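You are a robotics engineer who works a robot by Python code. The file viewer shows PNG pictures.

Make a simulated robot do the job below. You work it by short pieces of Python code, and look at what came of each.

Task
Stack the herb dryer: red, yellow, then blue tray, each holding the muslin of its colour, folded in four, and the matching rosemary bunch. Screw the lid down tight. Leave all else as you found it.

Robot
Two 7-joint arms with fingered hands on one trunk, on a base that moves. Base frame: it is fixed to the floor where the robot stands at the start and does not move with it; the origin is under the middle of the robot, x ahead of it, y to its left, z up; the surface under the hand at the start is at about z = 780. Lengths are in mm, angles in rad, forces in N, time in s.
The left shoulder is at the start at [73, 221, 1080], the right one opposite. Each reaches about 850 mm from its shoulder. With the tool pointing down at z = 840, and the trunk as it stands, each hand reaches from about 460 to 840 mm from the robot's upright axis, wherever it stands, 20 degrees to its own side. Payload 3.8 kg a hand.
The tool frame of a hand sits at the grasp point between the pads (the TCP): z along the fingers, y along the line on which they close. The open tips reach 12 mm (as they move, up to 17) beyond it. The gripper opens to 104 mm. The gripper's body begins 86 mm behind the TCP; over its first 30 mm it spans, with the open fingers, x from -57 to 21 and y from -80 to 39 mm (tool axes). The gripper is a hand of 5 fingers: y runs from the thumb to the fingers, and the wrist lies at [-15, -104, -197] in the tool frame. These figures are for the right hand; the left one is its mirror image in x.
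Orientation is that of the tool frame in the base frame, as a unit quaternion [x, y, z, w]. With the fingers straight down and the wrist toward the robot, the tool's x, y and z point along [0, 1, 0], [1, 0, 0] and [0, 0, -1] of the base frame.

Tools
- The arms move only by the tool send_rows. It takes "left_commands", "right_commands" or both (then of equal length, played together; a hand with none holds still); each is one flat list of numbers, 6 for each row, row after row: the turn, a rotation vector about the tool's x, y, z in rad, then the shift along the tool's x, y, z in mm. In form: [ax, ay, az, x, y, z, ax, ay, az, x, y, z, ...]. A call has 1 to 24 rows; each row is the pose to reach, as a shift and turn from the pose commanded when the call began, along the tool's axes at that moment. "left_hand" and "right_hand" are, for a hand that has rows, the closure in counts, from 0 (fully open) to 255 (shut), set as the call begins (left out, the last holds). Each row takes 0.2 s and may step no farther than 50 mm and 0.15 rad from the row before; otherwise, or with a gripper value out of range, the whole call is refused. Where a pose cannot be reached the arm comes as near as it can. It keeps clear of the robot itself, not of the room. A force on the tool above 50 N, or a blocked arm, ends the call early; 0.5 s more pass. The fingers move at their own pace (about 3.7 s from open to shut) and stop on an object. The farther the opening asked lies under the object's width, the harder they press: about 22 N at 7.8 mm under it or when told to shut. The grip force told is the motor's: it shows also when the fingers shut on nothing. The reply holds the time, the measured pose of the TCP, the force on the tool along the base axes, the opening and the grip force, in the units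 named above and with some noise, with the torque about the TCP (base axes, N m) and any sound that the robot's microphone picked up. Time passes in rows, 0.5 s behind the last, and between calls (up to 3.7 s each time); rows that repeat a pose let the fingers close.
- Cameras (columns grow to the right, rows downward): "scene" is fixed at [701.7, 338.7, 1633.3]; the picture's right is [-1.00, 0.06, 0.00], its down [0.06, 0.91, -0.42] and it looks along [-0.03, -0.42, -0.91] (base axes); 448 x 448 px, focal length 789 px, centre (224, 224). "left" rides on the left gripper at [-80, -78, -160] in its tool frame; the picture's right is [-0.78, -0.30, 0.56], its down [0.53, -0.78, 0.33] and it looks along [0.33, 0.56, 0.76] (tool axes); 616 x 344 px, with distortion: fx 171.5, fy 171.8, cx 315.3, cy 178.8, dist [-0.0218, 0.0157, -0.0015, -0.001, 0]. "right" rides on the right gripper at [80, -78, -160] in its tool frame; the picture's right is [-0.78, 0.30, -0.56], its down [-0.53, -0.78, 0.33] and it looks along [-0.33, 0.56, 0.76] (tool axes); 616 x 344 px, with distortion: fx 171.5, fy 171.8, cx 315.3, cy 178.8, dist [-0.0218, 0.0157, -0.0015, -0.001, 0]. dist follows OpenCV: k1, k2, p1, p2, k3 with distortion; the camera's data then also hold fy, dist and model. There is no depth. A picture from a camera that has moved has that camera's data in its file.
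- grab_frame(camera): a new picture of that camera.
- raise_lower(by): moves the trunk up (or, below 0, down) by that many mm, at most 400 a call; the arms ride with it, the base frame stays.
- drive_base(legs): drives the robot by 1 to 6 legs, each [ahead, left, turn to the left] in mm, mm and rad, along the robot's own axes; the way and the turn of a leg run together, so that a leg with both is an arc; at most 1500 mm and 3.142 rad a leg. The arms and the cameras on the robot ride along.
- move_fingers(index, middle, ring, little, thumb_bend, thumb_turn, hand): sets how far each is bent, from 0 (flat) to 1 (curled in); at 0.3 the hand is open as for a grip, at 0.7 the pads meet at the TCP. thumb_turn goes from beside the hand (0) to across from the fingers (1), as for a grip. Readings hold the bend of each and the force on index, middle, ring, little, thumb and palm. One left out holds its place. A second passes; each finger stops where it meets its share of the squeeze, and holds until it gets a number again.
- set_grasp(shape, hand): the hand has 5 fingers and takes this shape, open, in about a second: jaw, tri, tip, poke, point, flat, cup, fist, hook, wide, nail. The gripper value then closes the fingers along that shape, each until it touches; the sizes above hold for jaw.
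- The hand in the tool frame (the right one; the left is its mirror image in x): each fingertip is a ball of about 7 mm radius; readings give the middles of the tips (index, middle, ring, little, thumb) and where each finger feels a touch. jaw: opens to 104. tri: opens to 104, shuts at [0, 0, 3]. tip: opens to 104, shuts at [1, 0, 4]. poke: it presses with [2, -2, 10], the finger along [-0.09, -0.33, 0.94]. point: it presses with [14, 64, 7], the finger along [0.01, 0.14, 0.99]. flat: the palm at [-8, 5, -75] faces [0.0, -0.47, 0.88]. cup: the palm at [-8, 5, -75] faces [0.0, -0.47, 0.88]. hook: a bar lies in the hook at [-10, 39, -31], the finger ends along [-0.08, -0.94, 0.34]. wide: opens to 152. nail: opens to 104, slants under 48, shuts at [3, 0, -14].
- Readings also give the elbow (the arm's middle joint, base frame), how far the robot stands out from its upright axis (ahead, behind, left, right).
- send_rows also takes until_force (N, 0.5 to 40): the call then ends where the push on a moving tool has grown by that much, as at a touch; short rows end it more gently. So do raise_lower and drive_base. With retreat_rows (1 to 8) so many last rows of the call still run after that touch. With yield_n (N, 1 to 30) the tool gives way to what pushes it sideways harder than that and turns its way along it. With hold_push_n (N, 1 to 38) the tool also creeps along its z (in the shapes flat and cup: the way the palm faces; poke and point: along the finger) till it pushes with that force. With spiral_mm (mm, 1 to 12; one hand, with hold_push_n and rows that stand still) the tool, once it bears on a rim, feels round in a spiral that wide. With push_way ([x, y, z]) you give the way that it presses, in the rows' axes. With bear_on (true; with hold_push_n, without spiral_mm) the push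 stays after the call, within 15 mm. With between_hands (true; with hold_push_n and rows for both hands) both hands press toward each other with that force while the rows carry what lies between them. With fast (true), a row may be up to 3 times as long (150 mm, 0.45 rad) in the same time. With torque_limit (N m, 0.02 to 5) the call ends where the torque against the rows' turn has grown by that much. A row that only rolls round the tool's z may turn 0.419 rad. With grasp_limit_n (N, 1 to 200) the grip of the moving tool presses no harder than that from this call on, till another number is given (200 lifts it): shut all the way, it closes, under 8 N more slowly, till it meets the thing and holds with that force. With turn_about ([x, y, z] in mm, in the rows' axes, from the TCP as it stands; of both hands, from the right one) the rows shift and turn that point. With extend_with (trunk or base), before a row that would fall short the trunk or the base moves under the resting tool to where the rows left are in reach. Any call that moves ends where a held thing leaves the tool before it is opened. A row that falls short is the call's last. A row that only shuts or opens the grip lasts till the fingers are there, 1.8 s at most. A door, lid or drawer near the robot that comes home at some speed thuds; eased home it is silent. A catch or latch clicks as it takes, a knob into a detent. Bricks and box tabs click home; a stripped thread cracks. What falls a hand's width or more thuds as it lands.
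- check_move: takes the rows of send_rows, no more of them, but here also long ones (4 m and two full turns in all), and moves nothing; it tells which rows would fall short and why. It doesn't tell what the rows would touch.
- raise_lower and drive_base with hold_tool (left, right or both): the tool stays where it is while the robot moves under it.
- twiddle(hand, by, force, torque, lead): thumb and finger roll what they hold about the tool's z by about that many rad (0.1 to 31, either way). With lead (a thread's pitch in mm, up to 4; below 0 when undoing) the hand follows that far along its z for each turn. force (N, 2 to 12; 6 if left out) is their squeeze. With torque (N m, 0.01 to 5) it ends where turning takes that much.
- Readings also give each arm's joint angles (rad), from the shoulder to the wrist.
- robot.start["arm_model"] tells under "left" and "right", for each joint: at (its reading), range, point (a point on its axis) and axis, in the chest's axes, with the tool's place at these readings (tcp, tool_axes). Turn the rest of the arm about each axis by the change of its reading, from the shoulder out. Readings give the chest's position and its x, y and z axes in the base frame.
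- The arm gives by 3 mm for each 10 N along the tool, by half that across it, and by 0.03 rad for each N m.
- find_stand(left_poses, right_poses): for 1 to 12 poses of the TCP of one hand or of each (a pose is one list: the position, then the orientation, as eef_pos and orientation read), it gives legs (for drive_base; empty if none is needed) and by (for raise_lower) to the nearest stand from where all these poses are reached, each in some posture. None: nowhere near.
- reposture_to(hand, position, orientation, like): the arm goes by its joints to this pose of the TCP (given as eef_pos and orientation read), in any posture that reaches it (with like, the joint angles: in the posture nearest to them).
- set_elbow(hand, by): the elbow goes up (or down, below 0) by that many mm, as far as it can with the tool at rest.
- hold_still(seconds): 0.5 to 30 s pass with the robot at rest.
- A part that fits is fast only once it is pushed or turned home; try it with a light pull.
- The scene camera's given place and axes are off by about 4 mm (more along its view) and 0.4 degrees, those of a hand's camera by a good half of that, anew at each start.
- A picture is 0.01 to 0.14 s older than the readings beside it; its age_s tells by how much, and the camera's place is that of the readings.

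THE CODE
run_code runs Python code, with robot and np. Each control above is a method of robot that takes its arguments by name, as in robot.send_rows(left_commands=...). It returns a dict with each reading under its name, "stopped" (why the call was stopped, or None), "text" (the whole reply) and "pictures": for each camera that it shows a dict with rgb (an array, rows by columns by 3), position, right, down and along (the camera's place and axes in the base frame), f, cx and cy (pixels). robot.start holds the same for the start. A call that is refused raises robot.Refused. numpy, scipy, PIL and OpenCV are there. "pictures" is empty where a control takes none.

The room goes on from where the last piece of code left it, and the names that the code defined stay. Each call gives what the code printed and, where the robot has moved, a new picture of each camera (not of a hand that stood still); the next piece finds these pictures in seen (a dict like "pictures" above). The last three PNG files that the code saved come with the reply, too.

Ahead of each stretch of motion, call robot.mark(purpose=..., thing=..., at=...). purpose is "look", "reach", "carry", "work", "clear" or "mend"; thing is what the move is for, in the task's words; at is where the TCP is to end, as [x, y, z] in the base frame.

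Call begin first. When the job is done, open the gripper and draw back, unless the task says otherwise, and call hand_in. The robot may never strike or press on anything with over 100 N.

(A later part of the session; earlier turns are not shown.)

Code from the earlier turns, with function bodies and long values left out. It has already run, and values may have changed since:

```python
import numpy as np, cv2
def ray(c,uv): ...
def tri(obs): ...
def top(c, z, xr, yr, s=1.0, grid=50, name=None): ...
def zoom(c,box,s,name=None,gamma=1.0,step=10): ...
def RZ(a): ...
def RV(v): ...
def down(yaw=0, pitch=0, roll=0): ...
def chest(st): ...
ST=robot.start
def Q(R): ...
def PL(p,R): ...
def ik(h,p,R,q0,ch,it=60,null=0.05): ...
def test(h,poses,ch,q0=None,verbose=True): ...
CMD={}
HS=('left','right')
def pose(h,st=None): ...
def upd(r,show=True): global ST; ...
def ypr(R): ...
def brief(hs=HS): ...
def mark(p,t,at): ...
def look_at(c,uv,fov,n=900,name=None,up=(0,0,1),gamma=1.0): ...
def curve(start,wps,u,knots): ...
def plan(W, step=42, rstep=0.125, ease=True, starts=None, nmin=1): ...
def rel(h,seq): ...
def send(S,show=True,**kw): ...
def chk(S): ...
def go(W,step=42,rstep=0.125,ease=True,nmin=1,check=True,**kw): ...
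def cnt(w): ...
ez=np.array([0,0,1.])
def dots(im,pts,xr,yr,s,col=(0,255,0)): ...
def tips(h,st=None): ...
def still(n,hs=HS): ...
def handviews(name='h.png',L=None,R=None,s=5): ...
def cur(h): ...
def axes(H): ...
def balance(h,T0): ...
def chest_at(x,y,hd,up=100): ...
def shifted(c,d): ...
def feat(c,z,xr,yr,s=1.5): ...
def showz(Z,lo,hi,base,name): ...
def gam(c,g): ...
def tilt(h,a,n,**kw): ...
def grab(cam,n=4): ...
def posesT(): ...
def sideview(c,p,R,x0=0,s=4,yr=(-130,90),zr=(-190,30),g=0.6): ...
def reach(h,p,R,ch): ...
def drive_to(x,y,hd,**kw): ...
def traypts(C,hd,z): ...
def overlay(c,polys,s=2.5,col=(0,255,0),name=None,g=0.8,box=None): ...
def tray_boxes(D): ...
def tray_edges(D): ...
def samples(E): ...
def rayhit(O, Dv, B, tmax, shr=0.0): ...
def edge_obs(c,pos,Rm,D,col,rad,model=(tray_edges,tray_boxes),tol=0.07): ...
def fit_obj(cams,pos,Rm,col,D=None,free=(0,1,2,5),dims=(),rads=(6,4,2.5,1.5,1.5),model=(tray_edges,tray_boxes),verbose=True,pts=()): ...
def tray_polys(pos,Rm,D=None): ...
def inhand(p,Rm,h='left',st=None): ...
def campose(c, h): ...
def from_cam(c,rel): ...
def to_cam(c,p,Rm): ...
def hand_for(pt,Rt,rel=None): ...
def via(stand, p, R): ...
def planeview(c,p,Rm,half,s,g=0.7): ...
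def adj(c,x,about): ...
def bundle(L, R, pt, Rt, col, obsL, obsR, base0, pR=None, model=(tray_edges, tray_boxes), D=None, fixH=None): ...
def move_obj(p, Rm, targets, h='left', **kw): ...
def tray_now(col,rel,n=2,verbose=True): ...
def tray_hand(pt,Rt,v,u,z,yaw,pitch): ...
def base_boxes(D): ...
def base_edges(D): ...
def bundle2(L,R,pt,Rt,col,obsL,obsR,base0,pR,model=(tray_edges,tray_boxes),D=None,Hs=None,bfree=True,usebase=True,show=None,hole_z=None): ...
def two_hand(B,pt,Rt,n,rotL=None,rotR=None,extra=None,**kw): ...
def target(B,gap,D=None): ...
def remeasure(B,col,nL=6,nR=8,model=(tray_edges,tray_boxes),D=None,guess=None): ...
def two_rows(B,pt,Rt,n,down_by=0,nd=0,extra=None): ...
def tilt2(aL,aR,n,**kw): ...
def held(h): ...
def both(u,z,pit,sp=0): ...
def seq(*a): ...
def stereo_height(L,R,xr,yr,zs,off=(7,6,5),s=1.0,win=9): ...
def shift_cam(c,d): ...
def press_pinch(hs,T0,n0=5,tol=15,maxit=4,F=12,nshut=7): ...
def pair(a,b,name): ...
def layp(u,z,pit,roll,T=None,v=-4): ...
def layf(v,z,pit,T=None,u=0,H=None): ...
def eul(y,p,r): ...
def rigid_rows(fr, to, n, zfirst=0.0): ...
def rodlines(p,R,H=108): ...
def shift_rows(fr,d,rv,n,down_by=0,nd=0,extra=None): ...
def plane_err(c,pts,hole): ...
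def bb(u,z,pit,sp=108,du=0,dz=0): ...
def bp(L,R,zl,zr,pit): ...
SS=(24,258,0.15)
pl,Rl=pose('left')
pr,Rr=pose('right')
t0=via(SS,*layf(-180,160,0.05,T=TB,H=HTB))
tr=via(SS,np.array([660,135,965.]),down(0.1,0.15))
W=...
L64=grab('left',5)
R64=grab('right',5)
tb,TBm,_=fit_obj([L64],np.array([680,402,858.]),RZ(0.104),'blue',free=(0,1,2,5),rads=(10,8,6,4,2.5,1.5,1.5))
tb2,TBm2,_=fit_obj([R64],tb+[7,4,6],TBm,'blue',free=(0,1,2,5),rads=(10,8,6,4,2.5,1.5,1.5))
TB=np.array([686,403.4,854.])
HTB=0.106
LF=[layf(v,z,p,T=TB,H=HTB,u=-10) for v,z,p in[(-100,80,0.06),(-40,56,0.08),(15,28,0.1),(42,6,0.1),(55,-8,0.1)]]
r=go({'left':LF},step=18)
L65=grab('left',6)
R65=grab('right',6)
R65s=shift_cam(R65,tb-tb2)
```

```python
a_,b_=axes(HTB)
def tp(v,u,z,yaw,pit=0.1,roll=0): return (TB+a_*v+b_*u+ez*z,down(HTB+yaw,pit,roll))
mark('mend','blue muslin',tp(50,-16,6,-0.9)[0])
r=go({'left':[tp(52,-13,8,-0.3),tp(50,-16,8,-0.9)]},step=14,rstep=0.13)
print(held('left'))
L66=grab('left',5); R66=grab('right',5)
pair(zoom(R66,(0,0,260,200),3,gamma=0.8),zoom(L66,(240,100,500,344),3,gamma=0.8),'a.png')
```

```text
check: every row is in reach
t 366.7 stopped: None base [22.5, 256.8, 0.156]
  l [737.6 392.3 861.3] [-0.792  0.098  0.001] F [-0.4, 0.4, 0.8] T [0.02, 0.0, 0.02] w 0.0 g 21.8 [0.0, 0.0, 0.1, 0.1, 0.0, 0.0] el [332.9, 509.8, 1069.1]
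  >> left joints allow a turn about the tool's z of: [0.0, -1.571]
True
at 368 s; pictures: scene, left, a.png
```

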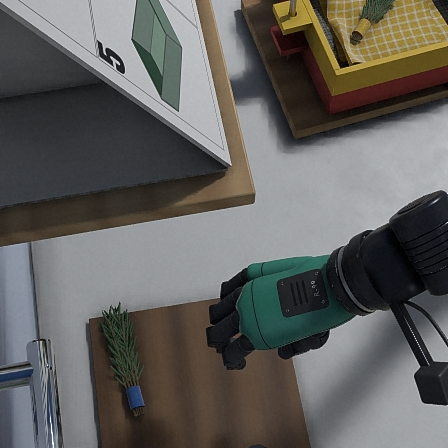

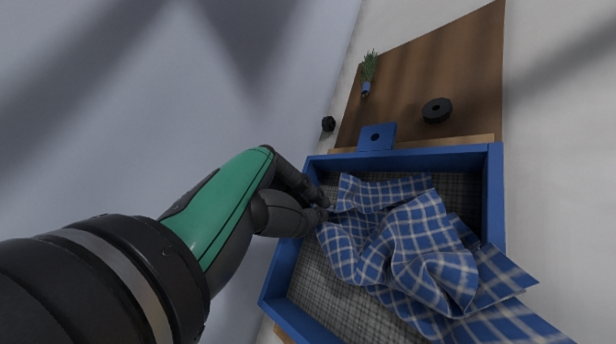

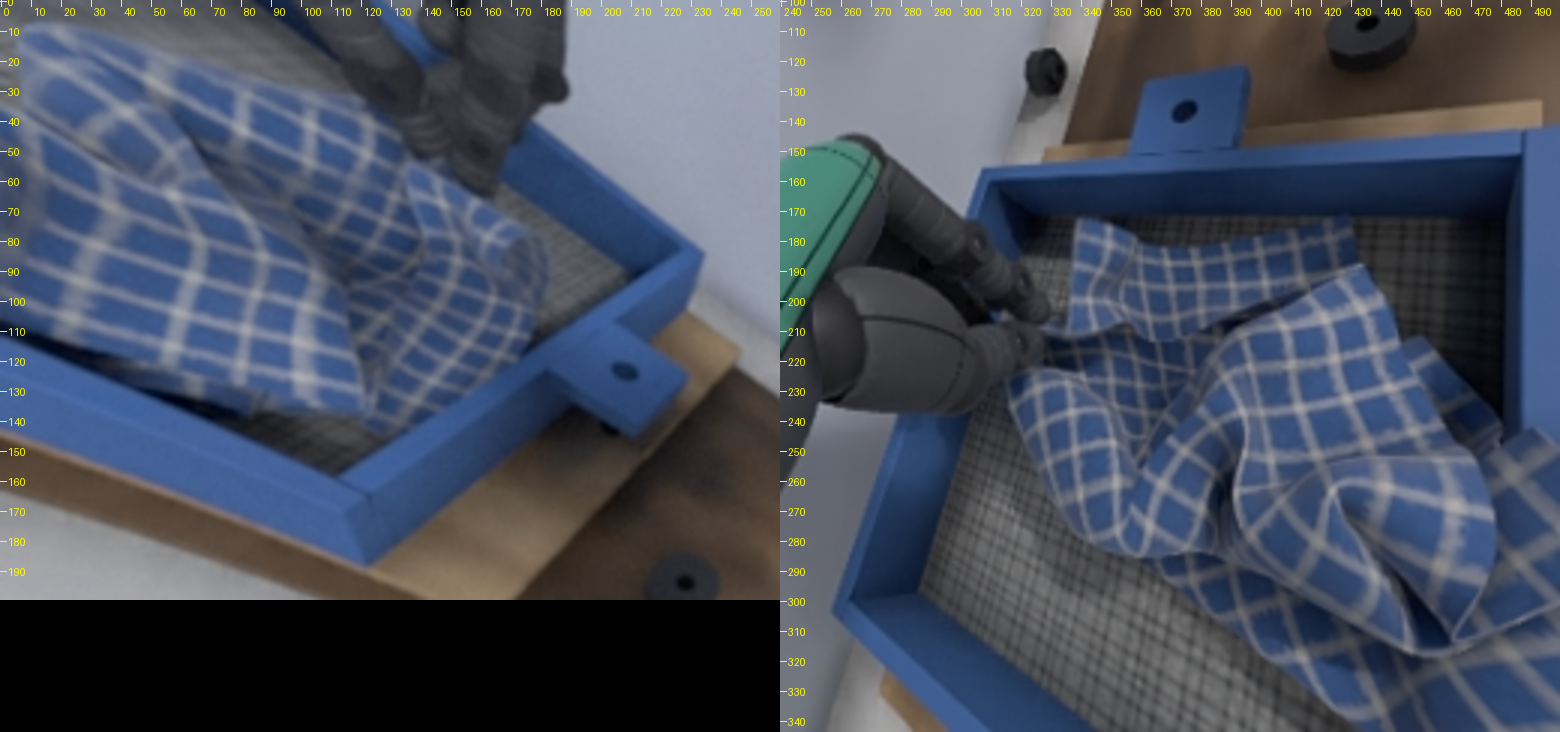

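```python
Wl=[(np.array([700,392,935.]),down(-0.6,0.15)),(np.array([620,392,1025.]),down(-0.35,0.22)),(np.array([520,392,1085.]),down(-0.2,0.25))]
ch=chest(ST); print(test('left',Wl,ch))
mark('mend','blue muslin',Wl[-1][0])
r=go({'left':Wl},step=26)
print(held('left'))
r=robot.hold_still(seconds=0.8); upd(r)
L67=grab('left',3); R67=grab('right',3)
pair(zoom(R67,(0,0,260,300),2.6,gamma=0.8),zoom(L67,(280,140,480,344),3.8,gamma=0.8),'a.png')
```

```text
left [700. 392. 935.] err 0.0 margin 0.74 [ 1.35  0.34 -0.92  1.15  1.12 -1.06 -0.15] elbow [ 302.  599. 1038.]
left [ 620.  392. 1025.] err 0.0 margin 0.73 [ 1.35  0.55 -0.89  1.73  0.9  -1.28  0.45] elbow [ 272.  655. 1047.]
left [ 520.  392. 1085.] err 0.0 margin 0.39 [ 1.39  0.66 -0.82  2.13  0.89 -1.58  0.79] elbow [ 255.  681. 1066.]
0.38617353331850746
check: every row is in reach
t 371.3 stopped: None base [22.5, 256.8, 0.156]
  l [ 519.5  392.9 1086. ] [-0.201  0.254 -0.003] F [-0.5, 0.8, 0.7] T [-0.05, 0.04, -0.07] w 0.0 g 21.6 [0.1, 0.0, 0.1, 0.0, 0.0, 0.1] el [252.0, 687.9, 1075.0]
  >> left joints allow a turn about the tool's z of: [3.491, -2.618]
True
t 372.3 stopped: None base [22.5, 256.8, 0.156]
  l [ 519.8  392.8 1085.6] [-0.202  0.25  -0.005] F [-0.3, 0.6, 0.5] T [-0.05, 0.03, -0.07] w 0.0 g 22.1 [0.0, 0.1, 0.0, 0.0, 0.0, 0.0] el [252.9, 688.0, 1075.1]
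  r [658.6 135.4 904.5] [0.092 0.146 0.003] F [-0.2, 0.3, 0.2] T [-0.03, -0.02, -0.05] w 29.7 g 0.0 [0.0, 0.0, 0.1, 0.0, 0.0, 0.0] el [300.0, -78.2, 936.0]
at 374 s; pictures: scene, left, a.png
```

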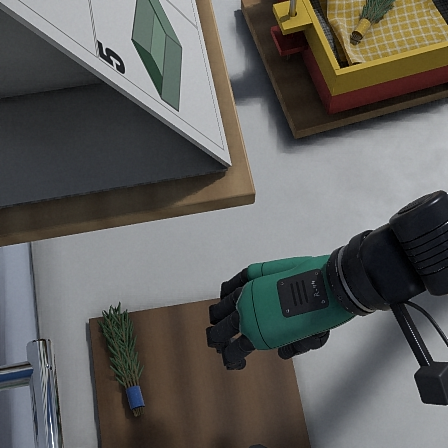

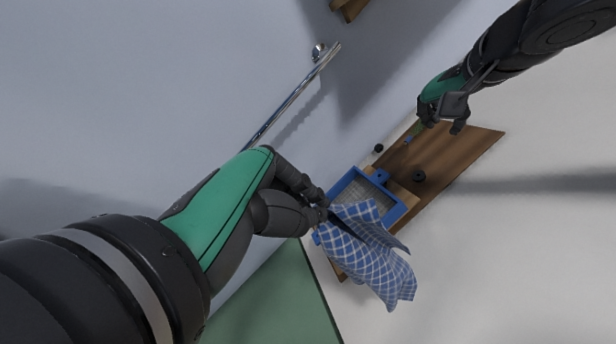

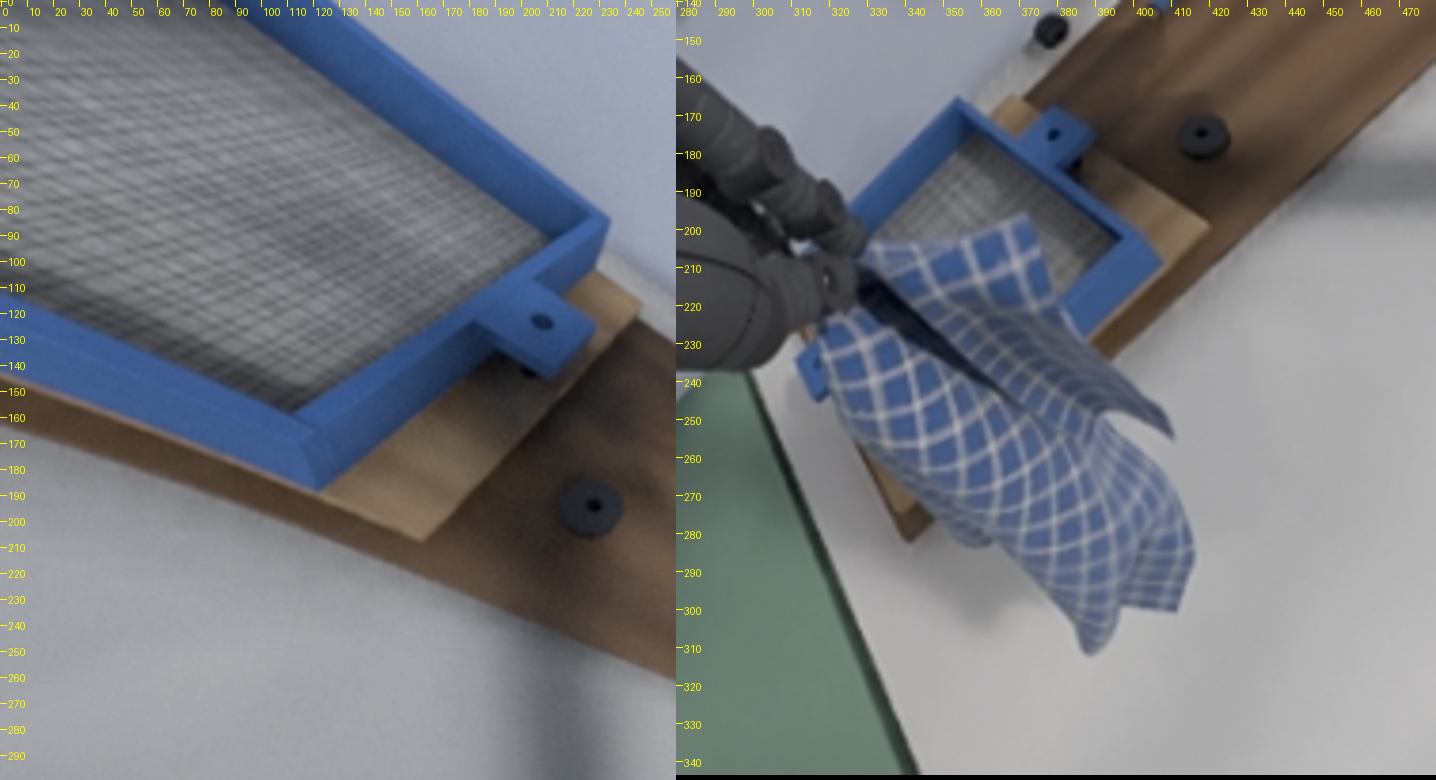

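```python
L67=grab('left',10)
zoom(L67,(300,185,430,320),9,'a.png',gamma=0.7)
pl,Rl=pose('left'); c0=pl+Rl@[0,-4,6]
def on_sphere(c,uv,c0,r):
    d=ray(c,uv); o=np.asarray(c['position'])-c0; b=o@d; t=-b+np.sqrt(b*b-o@o+r*r); return (o+d*t).round()
for uv in[(388,311),(411,300),(415,284),(358,283),(410,255),(373,197)]:
    print(uv,[on_sphere(L67,uv,c0,r) for r in (145,225,260)])
```

```text
(388, 311) [array([ -81.,   21., -118.]), array([ -65.,   48., -210.]), array([ -59.,   59., -246.])]
(411, 300) [array([ -84.,  -10., -118.]), array([ -68.,    7., -214.]), array([ -62.,   14., -252.])]
(415, 284) [array([ -73.,  -24., -123.]), array([ -54.,  -13., -218.]), array([ -46.,   -8., -256.])]
(358, 283) [array([ -32.,   46., -134.]), array([  -6.,   75., -212.]), array([   6.,   87., -245.])]
(410, 255) [array([ -42.,  -41., -133.]), array([ -14.,  -36., -222.]), array([  -3.,  -34., -258.])]
(373, 197) [array([  61.,  -56., -119.]), array([ 110.,  -56., -188.]), array([ 131.,  -56., -217.])]
at 380 s; pictures: a.png
```

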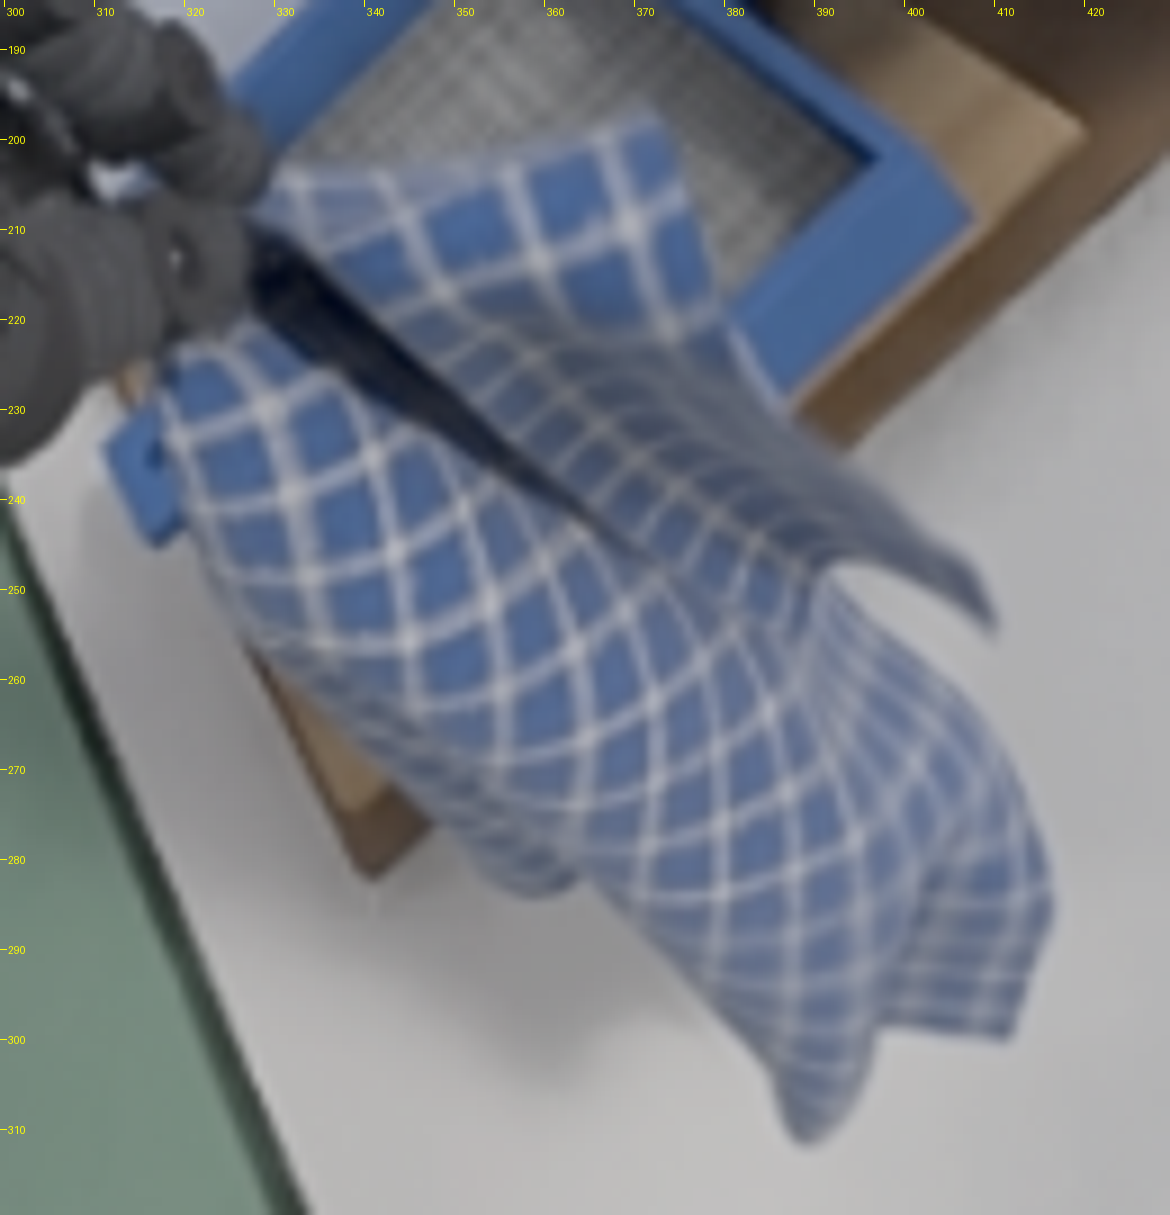

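```python
mark('mend','blue muslin',[535,395,808])
r=drive_to(-188,315,0.1)
pl,Rl=pose('left'); pr,Rr=pose('right')
Wl=[(np.array([352,415,1030.]),down(-0.1,0.2)),(np.array([425,408,968.]),down(0.0,0.17)),(np.array([490,400,890.]),down(0.05,0.15)),(np.array([533,396,812.]),down(0.1,0.15))]
Wr=[(pr+(np.array([370,200,915.])-pr)*t,down(0.1+0.3*t,0.12)) for t in (0.25,0.5,0.75,1.0)]
r=go({'left':Wl,'right':Wr},step=24)
print(held('left'))
L68=grab('left',4); R68=grab('right',5)
pair(top(L68,783,(180,600),(200,600),1.9,grid=50),top(R68,788,(180,600),(200,600),1.9,grid=50),'a.png')
```

```text
t 382.4 stopped: None base [-188.7, 315.2, 0.097]
  l [ 315.3  423.7 1086.4] [-0.261  0.251 -0.003] F [-0.7, 0.8, 0.6] T [-0.05, -0.01, -0.06] w 0.0 g 22.3 [0.0, 0.0, 0.0, 0.1, 0.0, 0.0] el [67.1, 733.0, 1076.0]
  r [439.1 159.3 905.6] [0.037 0.147 0.003] F [-0.8, -0.1, 0.5] T [0.02, -0.07, -0.02] w 29.7 g 0.1 [0.1, 0.0, 0.0, 0.0, 0.0, 0.0] el [69.9, -33.1, 936.0]
check: every row is in reach
t 386.4 stopped: None base [-188.2, 315.0, 0.097]
  l [534.6 395.8 811.5] [ 0.101  0.151 -0.003] F [-0.5, 0.5, 1.1] T [-0.07, 0.02, -0.07] w 0.0 g 22.0 [0.0, 0.0, 0.1, 0.0, 0.0, 0.1] el [120.9, 569.0, 1016.0]
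  r [371.3 199.6 914.3] [0.396 0.122 0.002] F [-0.3, 0.0, 0.0] T [0.02, -0.05, -0.02] w 29.7 g 0.1 [0.1, 0.0, 0.1, 0.0, 0.0, 0.1] el [47.9, -56.1, 934.0]
  >> left joints allow a turn about the tool's z of: [0.873, -0.524]
  >> right joints allow a turn about the tool's z of: [1.047, -3.491]
True
at 389 s; pictures: scene, right, left, a.png
```

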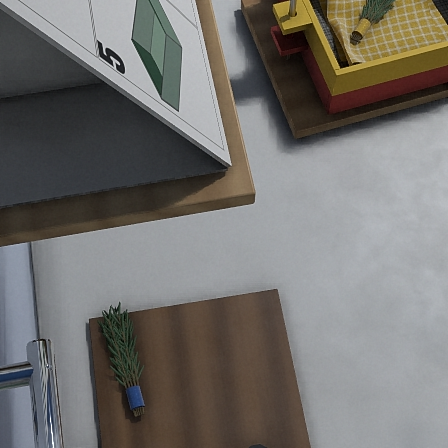

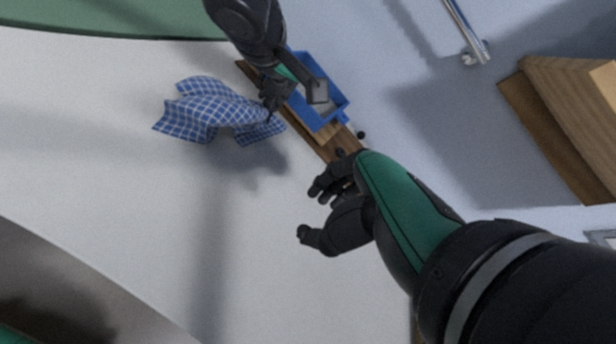

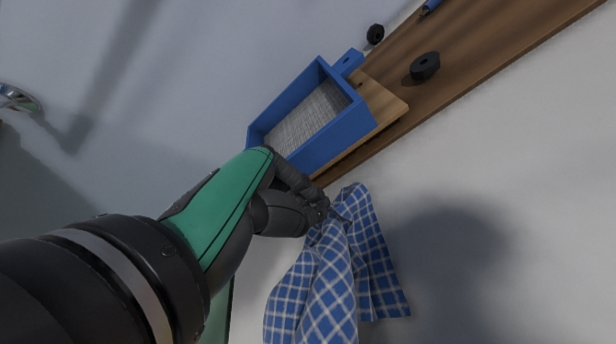

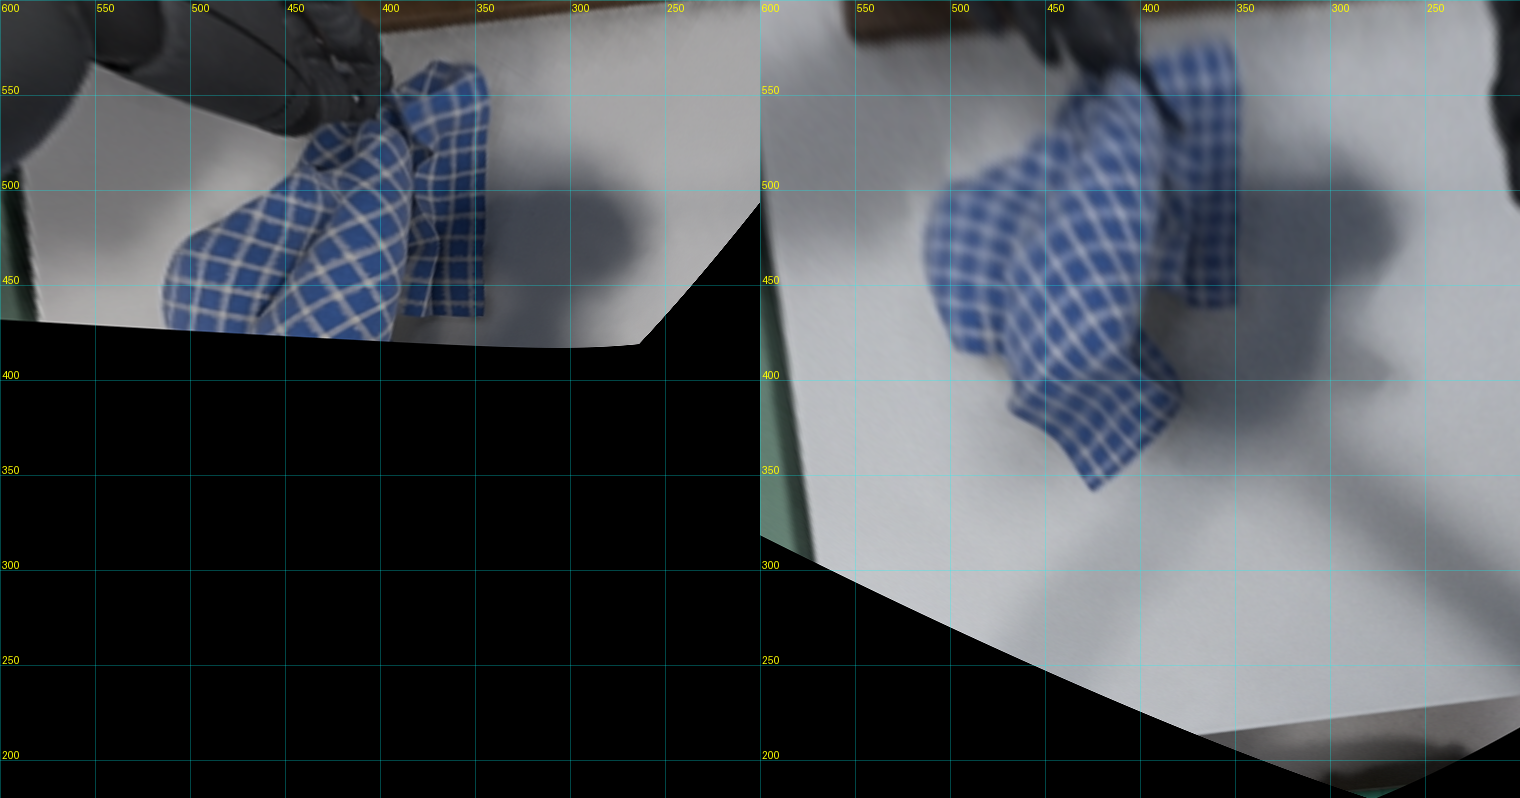

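```python
pl,Rl=pose('left')
mark('mend','blue muslin',[380,470,905])
S_=plan({'left':[(pl+ez*35+[-4,0,0],Rl),(np.array([470,435,895.]),down(0.0,0.1)),(np.array([400,490,905.]),down(-0.2,0.05))]},step=32)
S_['left']=[(pl,Rl)]*4+S_['left']
r=send(S_,left_hand=cnt(34))
L69=grab('left',6); R69=grab('right',6)
pair(top(L69,783,(280,620),(260,580),2.4,grid=50),top(R69,788,(280,620),(260,580),2.4,grid=50),'a.png')
```

```text
t 392.6 stopped: None base [-188.2, 315.0, 0.097]
  l [399.6 489.  906.1] [-0.201  0.051  0.002] F [-0.3, 0.8, 0.8] T [-0.07, 0.02, -0.06] w 32.7 g 0.0 [0.1, 0.1, 0.1, 0.0, 0.0, 0.1] el [47.1, 736.1, 1028.0]
  >> left joints allow a turn about the tool's z of: [2.094, -2.443]
at 393 s; pictures: scene, left, a.png
```

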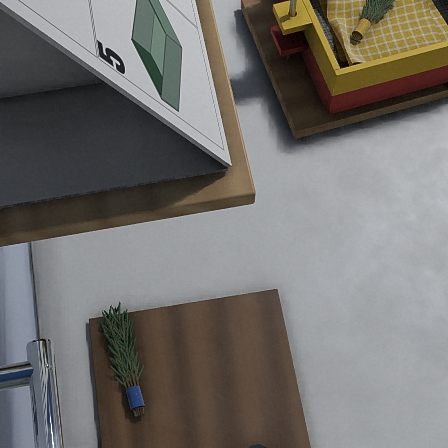

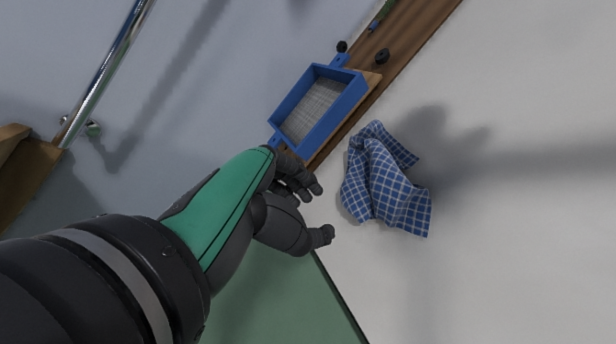

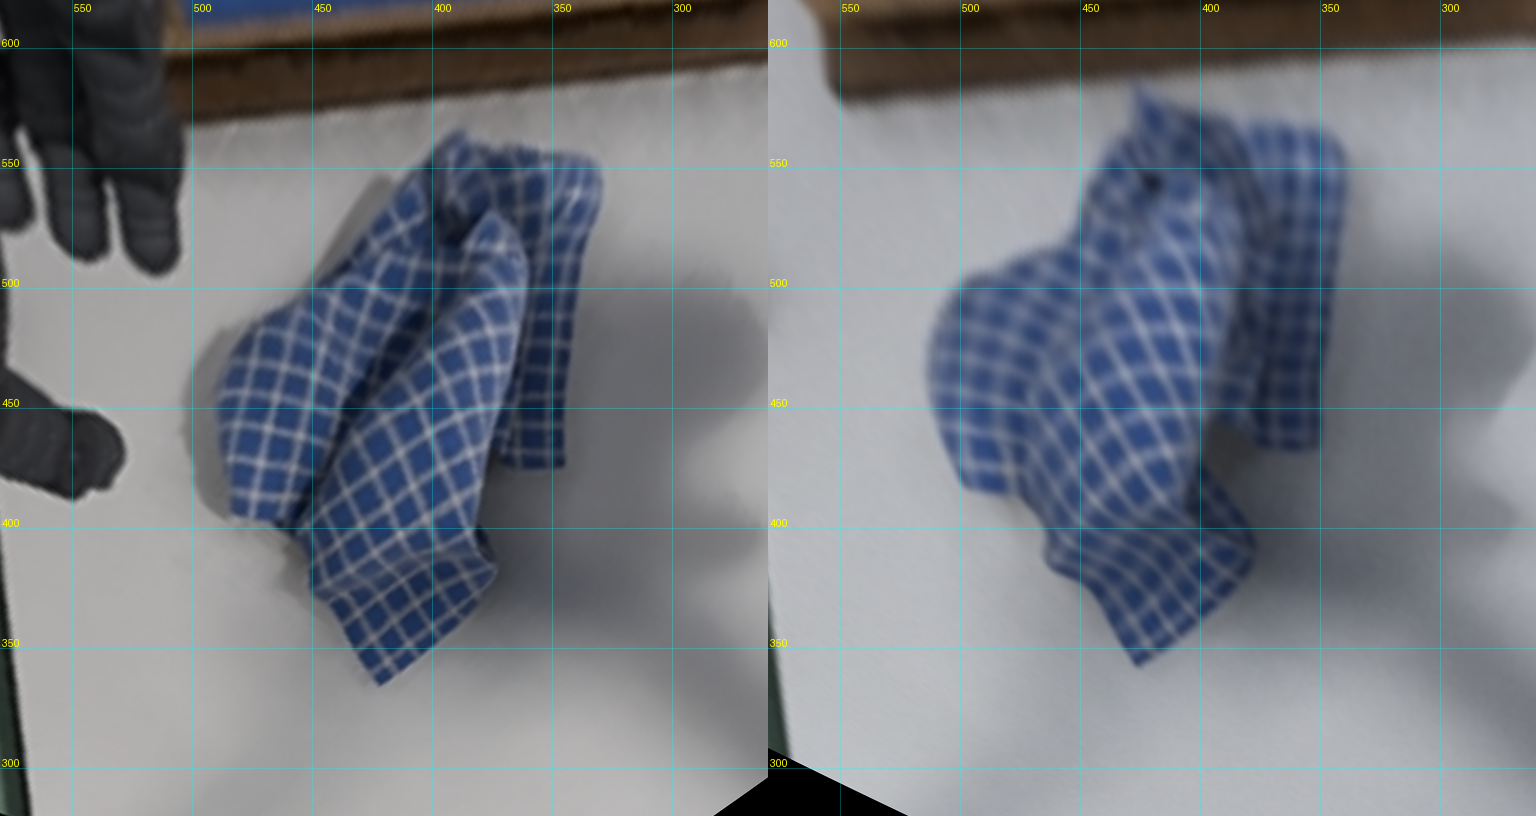

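```python
gR=(np.array([475,362,801.]),down(0.05,0.003))
pl,Rl=pose('left')
mark('mend','blue muslin',gR[0])
W={'left':[(pl+[-8,30,15],Rl),(pl+[-12,50,25],Rl),(pl+[-14,55,28],Rl)],'right':[(np.array([440,310,885.]),down(0.18,0.05)),(gR[0]+[0,-5,40],gR[1]),gR]}
r=go(W,step=34,right_hand=cnt(33))
T0={'right':np.array(ST['right_torque'])}
R70=grab('right',2)
if press_pinch(('right',),T0,n0=6,nshut=8):
    pr,Rr=pose('right'); print(ST['right_fingertips'])
    r=send({'right':[(pr+[0,-dy,d],Rr) for d,dy in ((5,0),(13,3),(22,12),(28,26))]}); print(held('right'),ST['right_fingertips'])
    if held('right'):
        r=go({'right':[(np.array([462,275,828.]),down(0.2,0.02)),(np.array([450,215,822.]),down(0.35,0.02))]},step=20)
        print(held('right'))
L71=grab('left',4); R71=grab('right',4)
pair(top(L71,783,(240,620),(160,580),1.8,grid=50),top(R71,788,(240,620),(160,580),1.8,grid=50),'a.png')
```

```text
check: every row is in reach
t 395.2 stopped: None base [-188.2, 315.0, 0.097]
  l [385.9 544.7 933.2] [-0.2    0.049  0.004] F [-0.2, 0.5, 0.8] T [-0.04, 0.03, -0.05] w 32.7 g 0.0 [0.1, 0.0, 0.0, 0.0, 0.0, 0.0] el [18.0, 768.9, 1046.1]
  r [474.6 362.  800.5] [0.057 0.    0.003] F [0.3, 0.2, 0.7] T [-0.03, 0.08, -0.02] w 31.2 g 0.0 [0.1, 0.1, 0.1, 0.0, 0.0, 0.0] el [125.0, 127.1, 949.1]
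  >> left joints allow a turn about the tool's z of: [2.269, -2.793]
  >> right joints allow a turn about the tool's z of: [0.873, -1.396]
bal {'right': 5.7} Fz {'right': 10.9} pitch {'right': 0.003} z {'right': np.float64(795.7)}
t 399.0 stopped: None base [-188.2, 315.0, 0.097]
  r [474.1 364.5 796.5] [0.058 0.004 0.007] F [-1.0, 1.4, 11.6] T [0.04, 0.16, -0.03] w 0.0 g 22.1 [0.1, 0.1, 0.0, 0.0, 1.3, 0.0] el [123.7, 129.1, 947.9]
  >> right joints allow a turn about the tool's z of: [0.873, -1.396]
[[6.0, 3.3, 4.2], [-10.4, 2.7, 3.8], [-27.6, 1.1, 1.0], [-42.9, 1.9, -11.6], [-0.5, -10.8, 3.4]]
t 400.5 stopped: None base [-188.2, 315.0, 0.097]
  r [474.5 336.3 816.7] [0.055 0.002 0.004] F [-0.5, 0.1, 0.2] T [-0.01, -0.05, -0.03] w 0.0 g 22.2 [0.0, 0.1, 0.0, 0.0, 0.0, 0.0] el [123.7, 108.1, 945.9]
  >> right joints allow a turn about the tool's z of: [1.047, -1.396]
True [[6.0, 3.3, 4.2], [-11.4, 3.7, 3.4], [-27.6, 1.1, 1.0], [-42.9, 1.9, -11.6], [-1.8, -6.8, 2.8]]
check: every row is in reach
t 402.7 stopped: None base [-188.2, 315.0, 0.097]
  r [450.  215.5 822.7] [ 0.351  0.019 -0.006] F [-0.4, 0.4, 0.1] T [-0.05, -0.05, -0.06] w 0.0 g 21.9 [0.0, 0.0, 0.1, 0.0, 0.1, 0.0] el [83.9, -3.0, 930.0]
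  >> right joints allow a turn about the tool's z of: [2.269, -1.571]
True
at 403 s; pictures: scene, right, left, a.png
```

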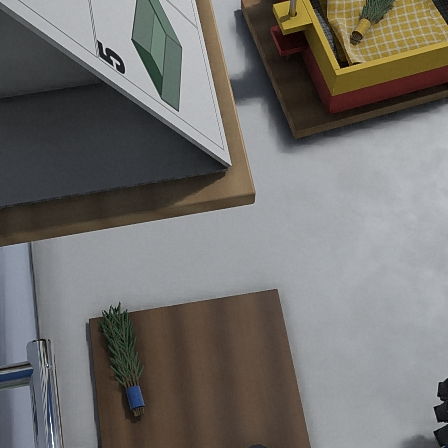

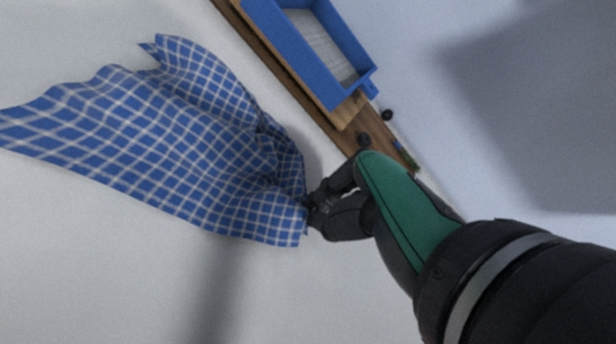

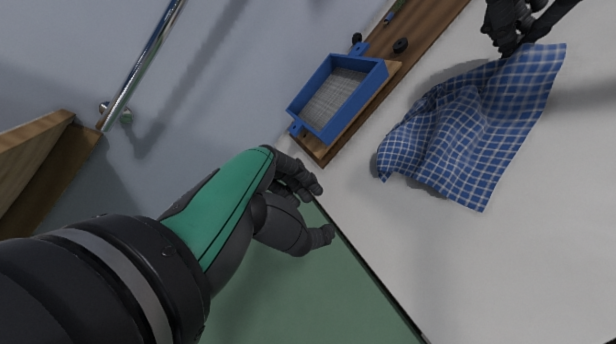

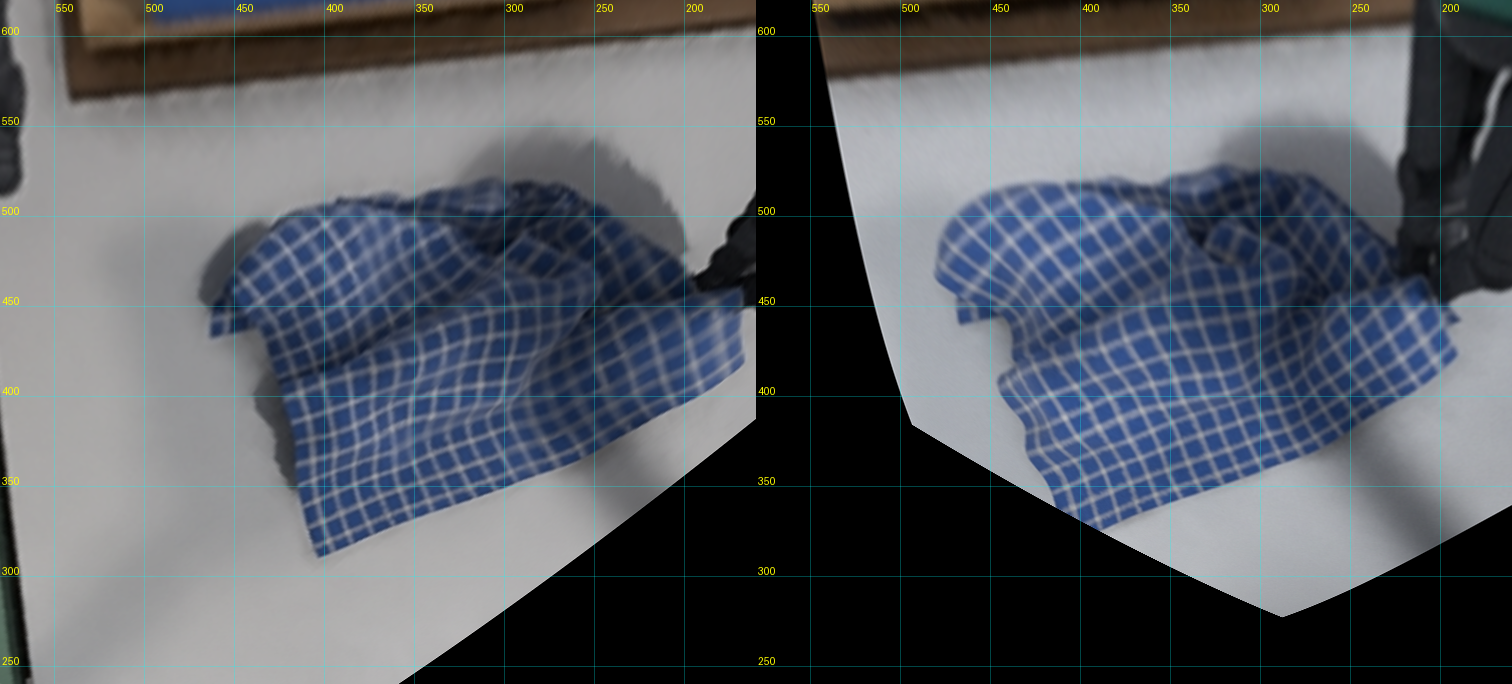

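```python
gL=(np.array([354,394,795.5]),down(0.05,0.0))
mark('mend','blue muslin',gL[0])
r=go({'left':[(gL[0]+[5,35,60],down(0.0,0.02)),(gL[0]+ez*18,gL[1]),gL]},step=34,left_hand=cnt(33))
T0={'left':np.array(ST['left_torque'])}
L72=grab('left',2)
if press_pinch(('left',),T0,n0=6,nshut=8):
    pl,Rl=pose('left'); print(ST['left_fingertips'])
    r=send({'left':[(pl+ez*d,Rl) for d in (5,14,28,42)]}); print(held('left'),held('right'),ST['left_fingertips'])
L73=grab('left',3); R73=grab('right',3)
pair(zoom(L72,(260,120,420,280),4.5),zoom(R73,(190,120,350,280),4.5),'a.png')
```

```text
check: every row is in reach
t 404.8 stopped: None base [-188.2, 315.0, 0.097]
  l [353.9 393.7 795.4] [ 0.051 -0.004  0.002] F [0.1, 1.0, 0.5] T [-0.13, 0.05, -0.1] w 32.2 g 0.0 [0.0, 0.1, 0.0, 0.0, 0.0, 0.1] el [63.0, 674.0, 973.9]
  >> left joints allow a turn about the tool's z of: [2.618, -2.094]
bal {'left': -17.9} Fz {'left': 12.2} pitch {'left': -0.004} z {'left': np.float64(788.2)}
t 408.8 stopped: None base [-188.2, 315.0, 0.097]
  l [353.7 391.7 789.5] [ 0.048 -0.004 -0.001] F [-2.6, 1.3, 12.9] T [-0.04, 0.16, -0.06] w 0.0 g 22.2 [0.0, 0.0, 0.1, 0.1, 6.8, 0.0] el [61.9, 671.8, 971.1]
  >> left joints allow a turn about the tool's z of: [2.443, -2.094]
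[[-7.4, 0.3, 4.1], [11.1, 1.2, 5.4], [28.3, -0.4, 0.9], [42.1, 1.4, -12.0], [1.3, -11.4, 4.1]]
t 410.3 stopped: None base [-188.2, 315.0, 0.097]
  l [354.1 393.7 825.2] [ 0.051 -0.001  0.004] F [-0.3, 1.0, 0.2] T [-0.13, -0.04, -0.08] w 0.0 g 22.1 [0.0, 0.0, 0.0, 0.0, 0.0, 0.0] el [68.1, 674.9, 980.9]
  >> left joints allow a turn about the tool's z of: [2.618, -2.269]
True True [[-5.1, 2.3, 3.9], [12.7, 1.1, 4.0], [28.3, -0.4, 0.9], [42.3, 0.7, -12.4], [0.9, -11.0, 4.1]]
at 410 s; pictures: scene, left, a.png
```

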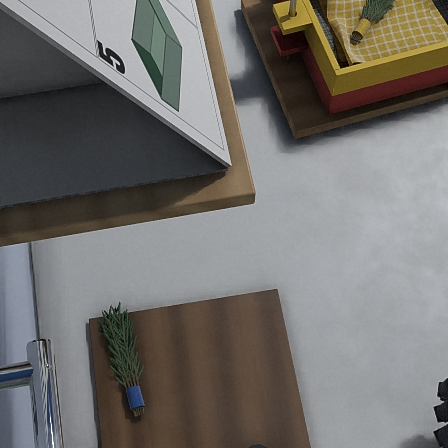

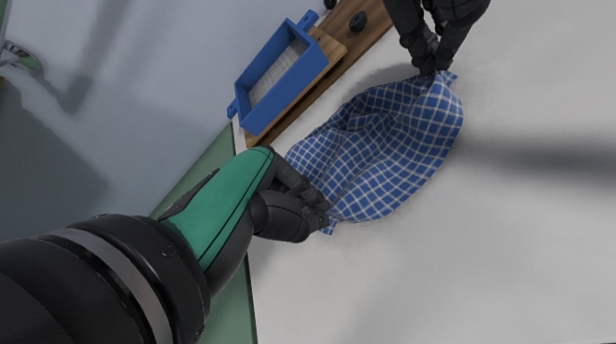

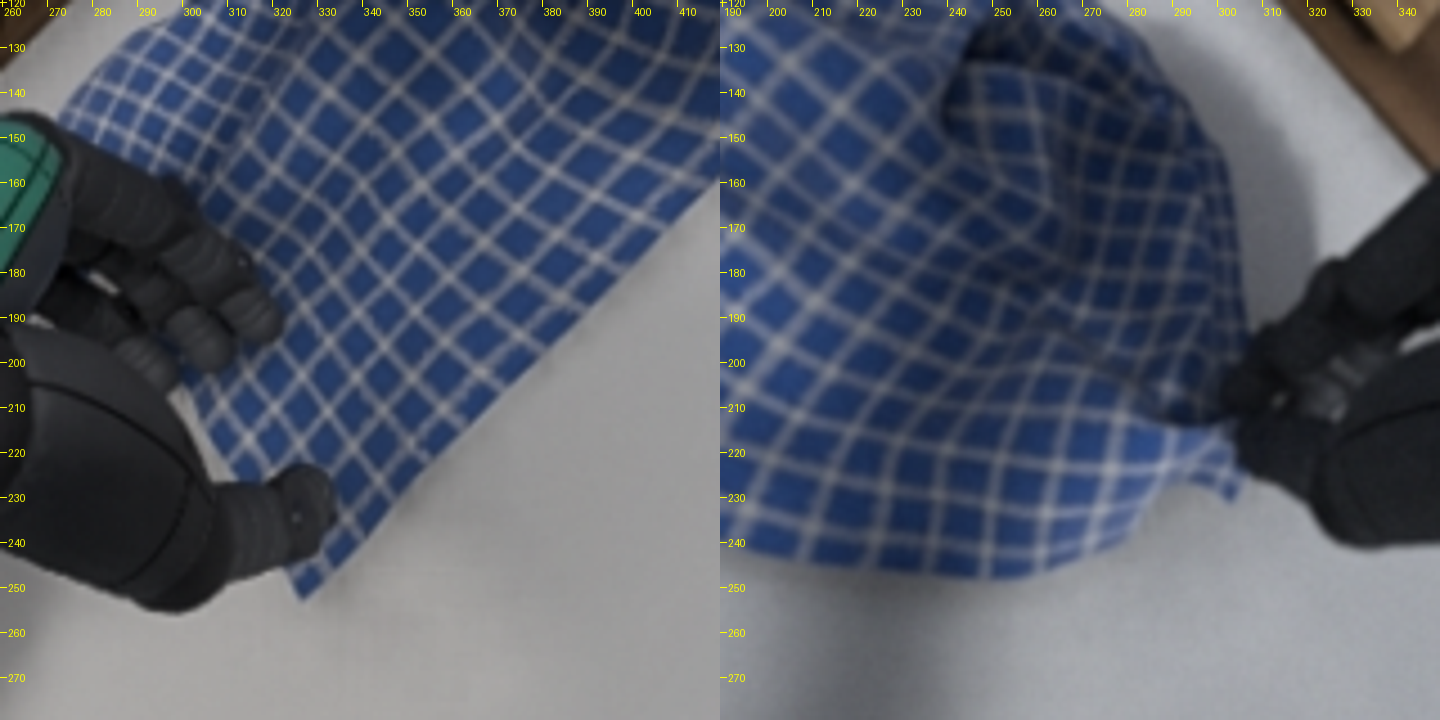

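```python
BC=np.array([0,0,0.])
def b3(x,z,pit,sp=113,yc=300,H=0.1,ty=0.15):
    a,b=axes(H); c=np.array([x,yc+(x-400)*0.1,0.])
    return {'left':(c+b*sp+ez*(790+z),down(H-ty,pit)),'right':(c+[7,5,0]-b*sp+ez*(795+z),down(H+ty,pit))}
W=seq(b3(425,130,0.04,108,H=0.28),b3(480,235,0.1,112,H=0.13),b3(545,270,0.15,113))
mark('mend','blue muslin',W['left'][-1][0])
r=go(W,step=26)
print([held(h) for h in HS])
L74=grab('left',3); R74=grab('right',3)
pair(zoom(R74,(0,0,340,300),2.3),zoom(L74,(270,0,616,300),2.3),'a.png')
```

```text
check: every row is in reach
t 413.4 stopped: None base [-188.2, 315.0, 0.097]
  l [ 534.6  427.6 1058.6] [-0.049  0.143 -0.009] F [-0.4, 0.4, 0.8] T [-0.05, 0.03, -0.04] w 0.0 g 22.0 [0.0, 0.0, 0.0, 0.0, 0.0, 0.1] el [138.0, 600.1, 1115.1]
  r [ 562.8  206.9 1064.5] [ 0.247  0.145 -0.001] F [-0.4, 0.0, 0.0] T [0.01, -0.05, -0.02] w 0.0 g 22.4 [0.0, 0.1, 0.0, 0.0, 0.0, 0.0] el [177.8, 55.0, 1072.0]
  >> left joints allow a turn about the tool's z of: [0.873, -0.873]
  >> right joints allow a turn about the tool's z of: [1.222, -0.698]
[np.True_, np.True_]
at 415 s; pictures: scene, right, left, a.png
```

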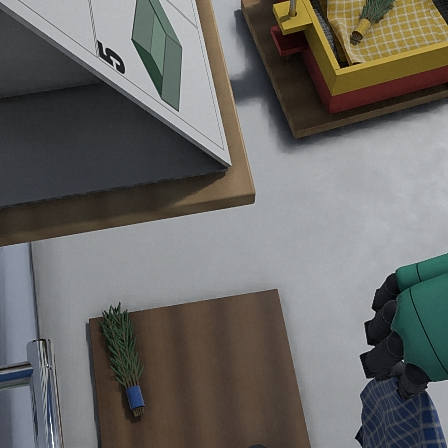

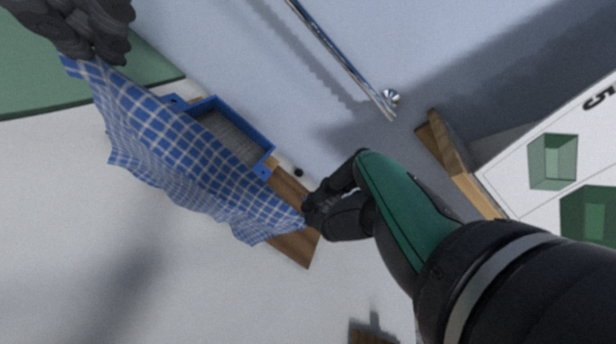

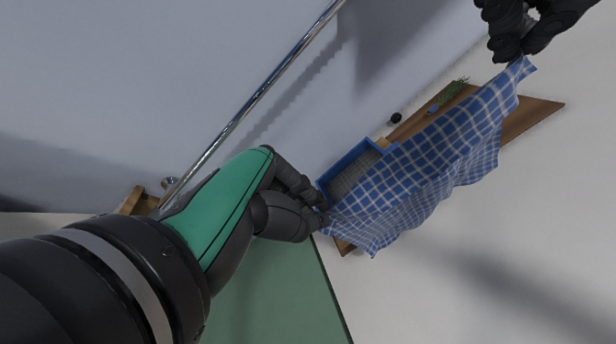

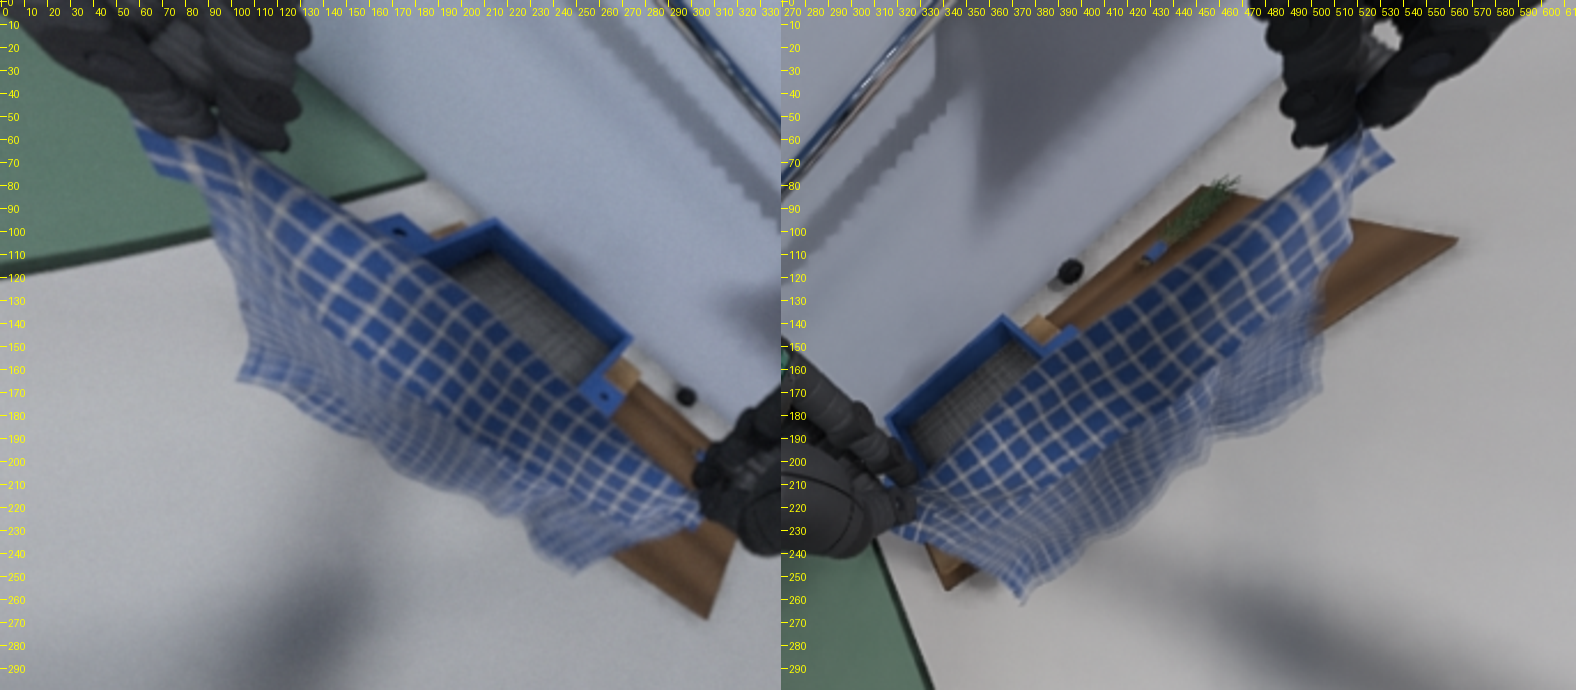

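```python
W=seq(b3(505,238,0.15,116),b3(440,182,0.13,116),b3(375,124,0.1,116),b3(315,68,0.06,116),b3(274,34,0.03,115),b3(278,12,0.02,115))
mark('mend','blue muslin',W['left'][-1][0])
r=go(W,step=24)
print([held(h) for h in HS])
L75=grab('left',4); R75=grab('right',4)
pair(top(L75,782,(200,600),(110,490),2.0,grid=50),top(R75,787,(200,600),(110,490),2.0,grid=50),'a.png')
```

```text
check: every row is in reach
t 419.6 stopped: None base [-188.2, 315.0, 0.097]
  l [266.7 403.6 801.4] [-0.052  0.021  0.002] F [-0.4, 0.2, 0.7] T [-0.05, -0.02, -0.04] w 0.0 g 21.8 [0.0, 0.0, 0.0, 0.0, 0.0, 0.0] el [18.9, 719.9, 966.0]
  r [297.2 177.7 806.2] [ 0.251  0.02  -0.002] F [-0.6, 0.4, 0.0] T [0.01, -0.08, -0.04] w 0.0 g 22.1 [0.0, 0.0, 0.1, 0.0, 0.0, 0.0] el [-27.0, -92.1, 921.0]
  >> left joints allow a turn about the tool's z of: [4.014, -1.745]
  >> right joints allow a turn about the tool's z of: [1.047, -3.84]
[np.True_, np.True_]
at 420 s; pictures: scene, right, left, a.png
```

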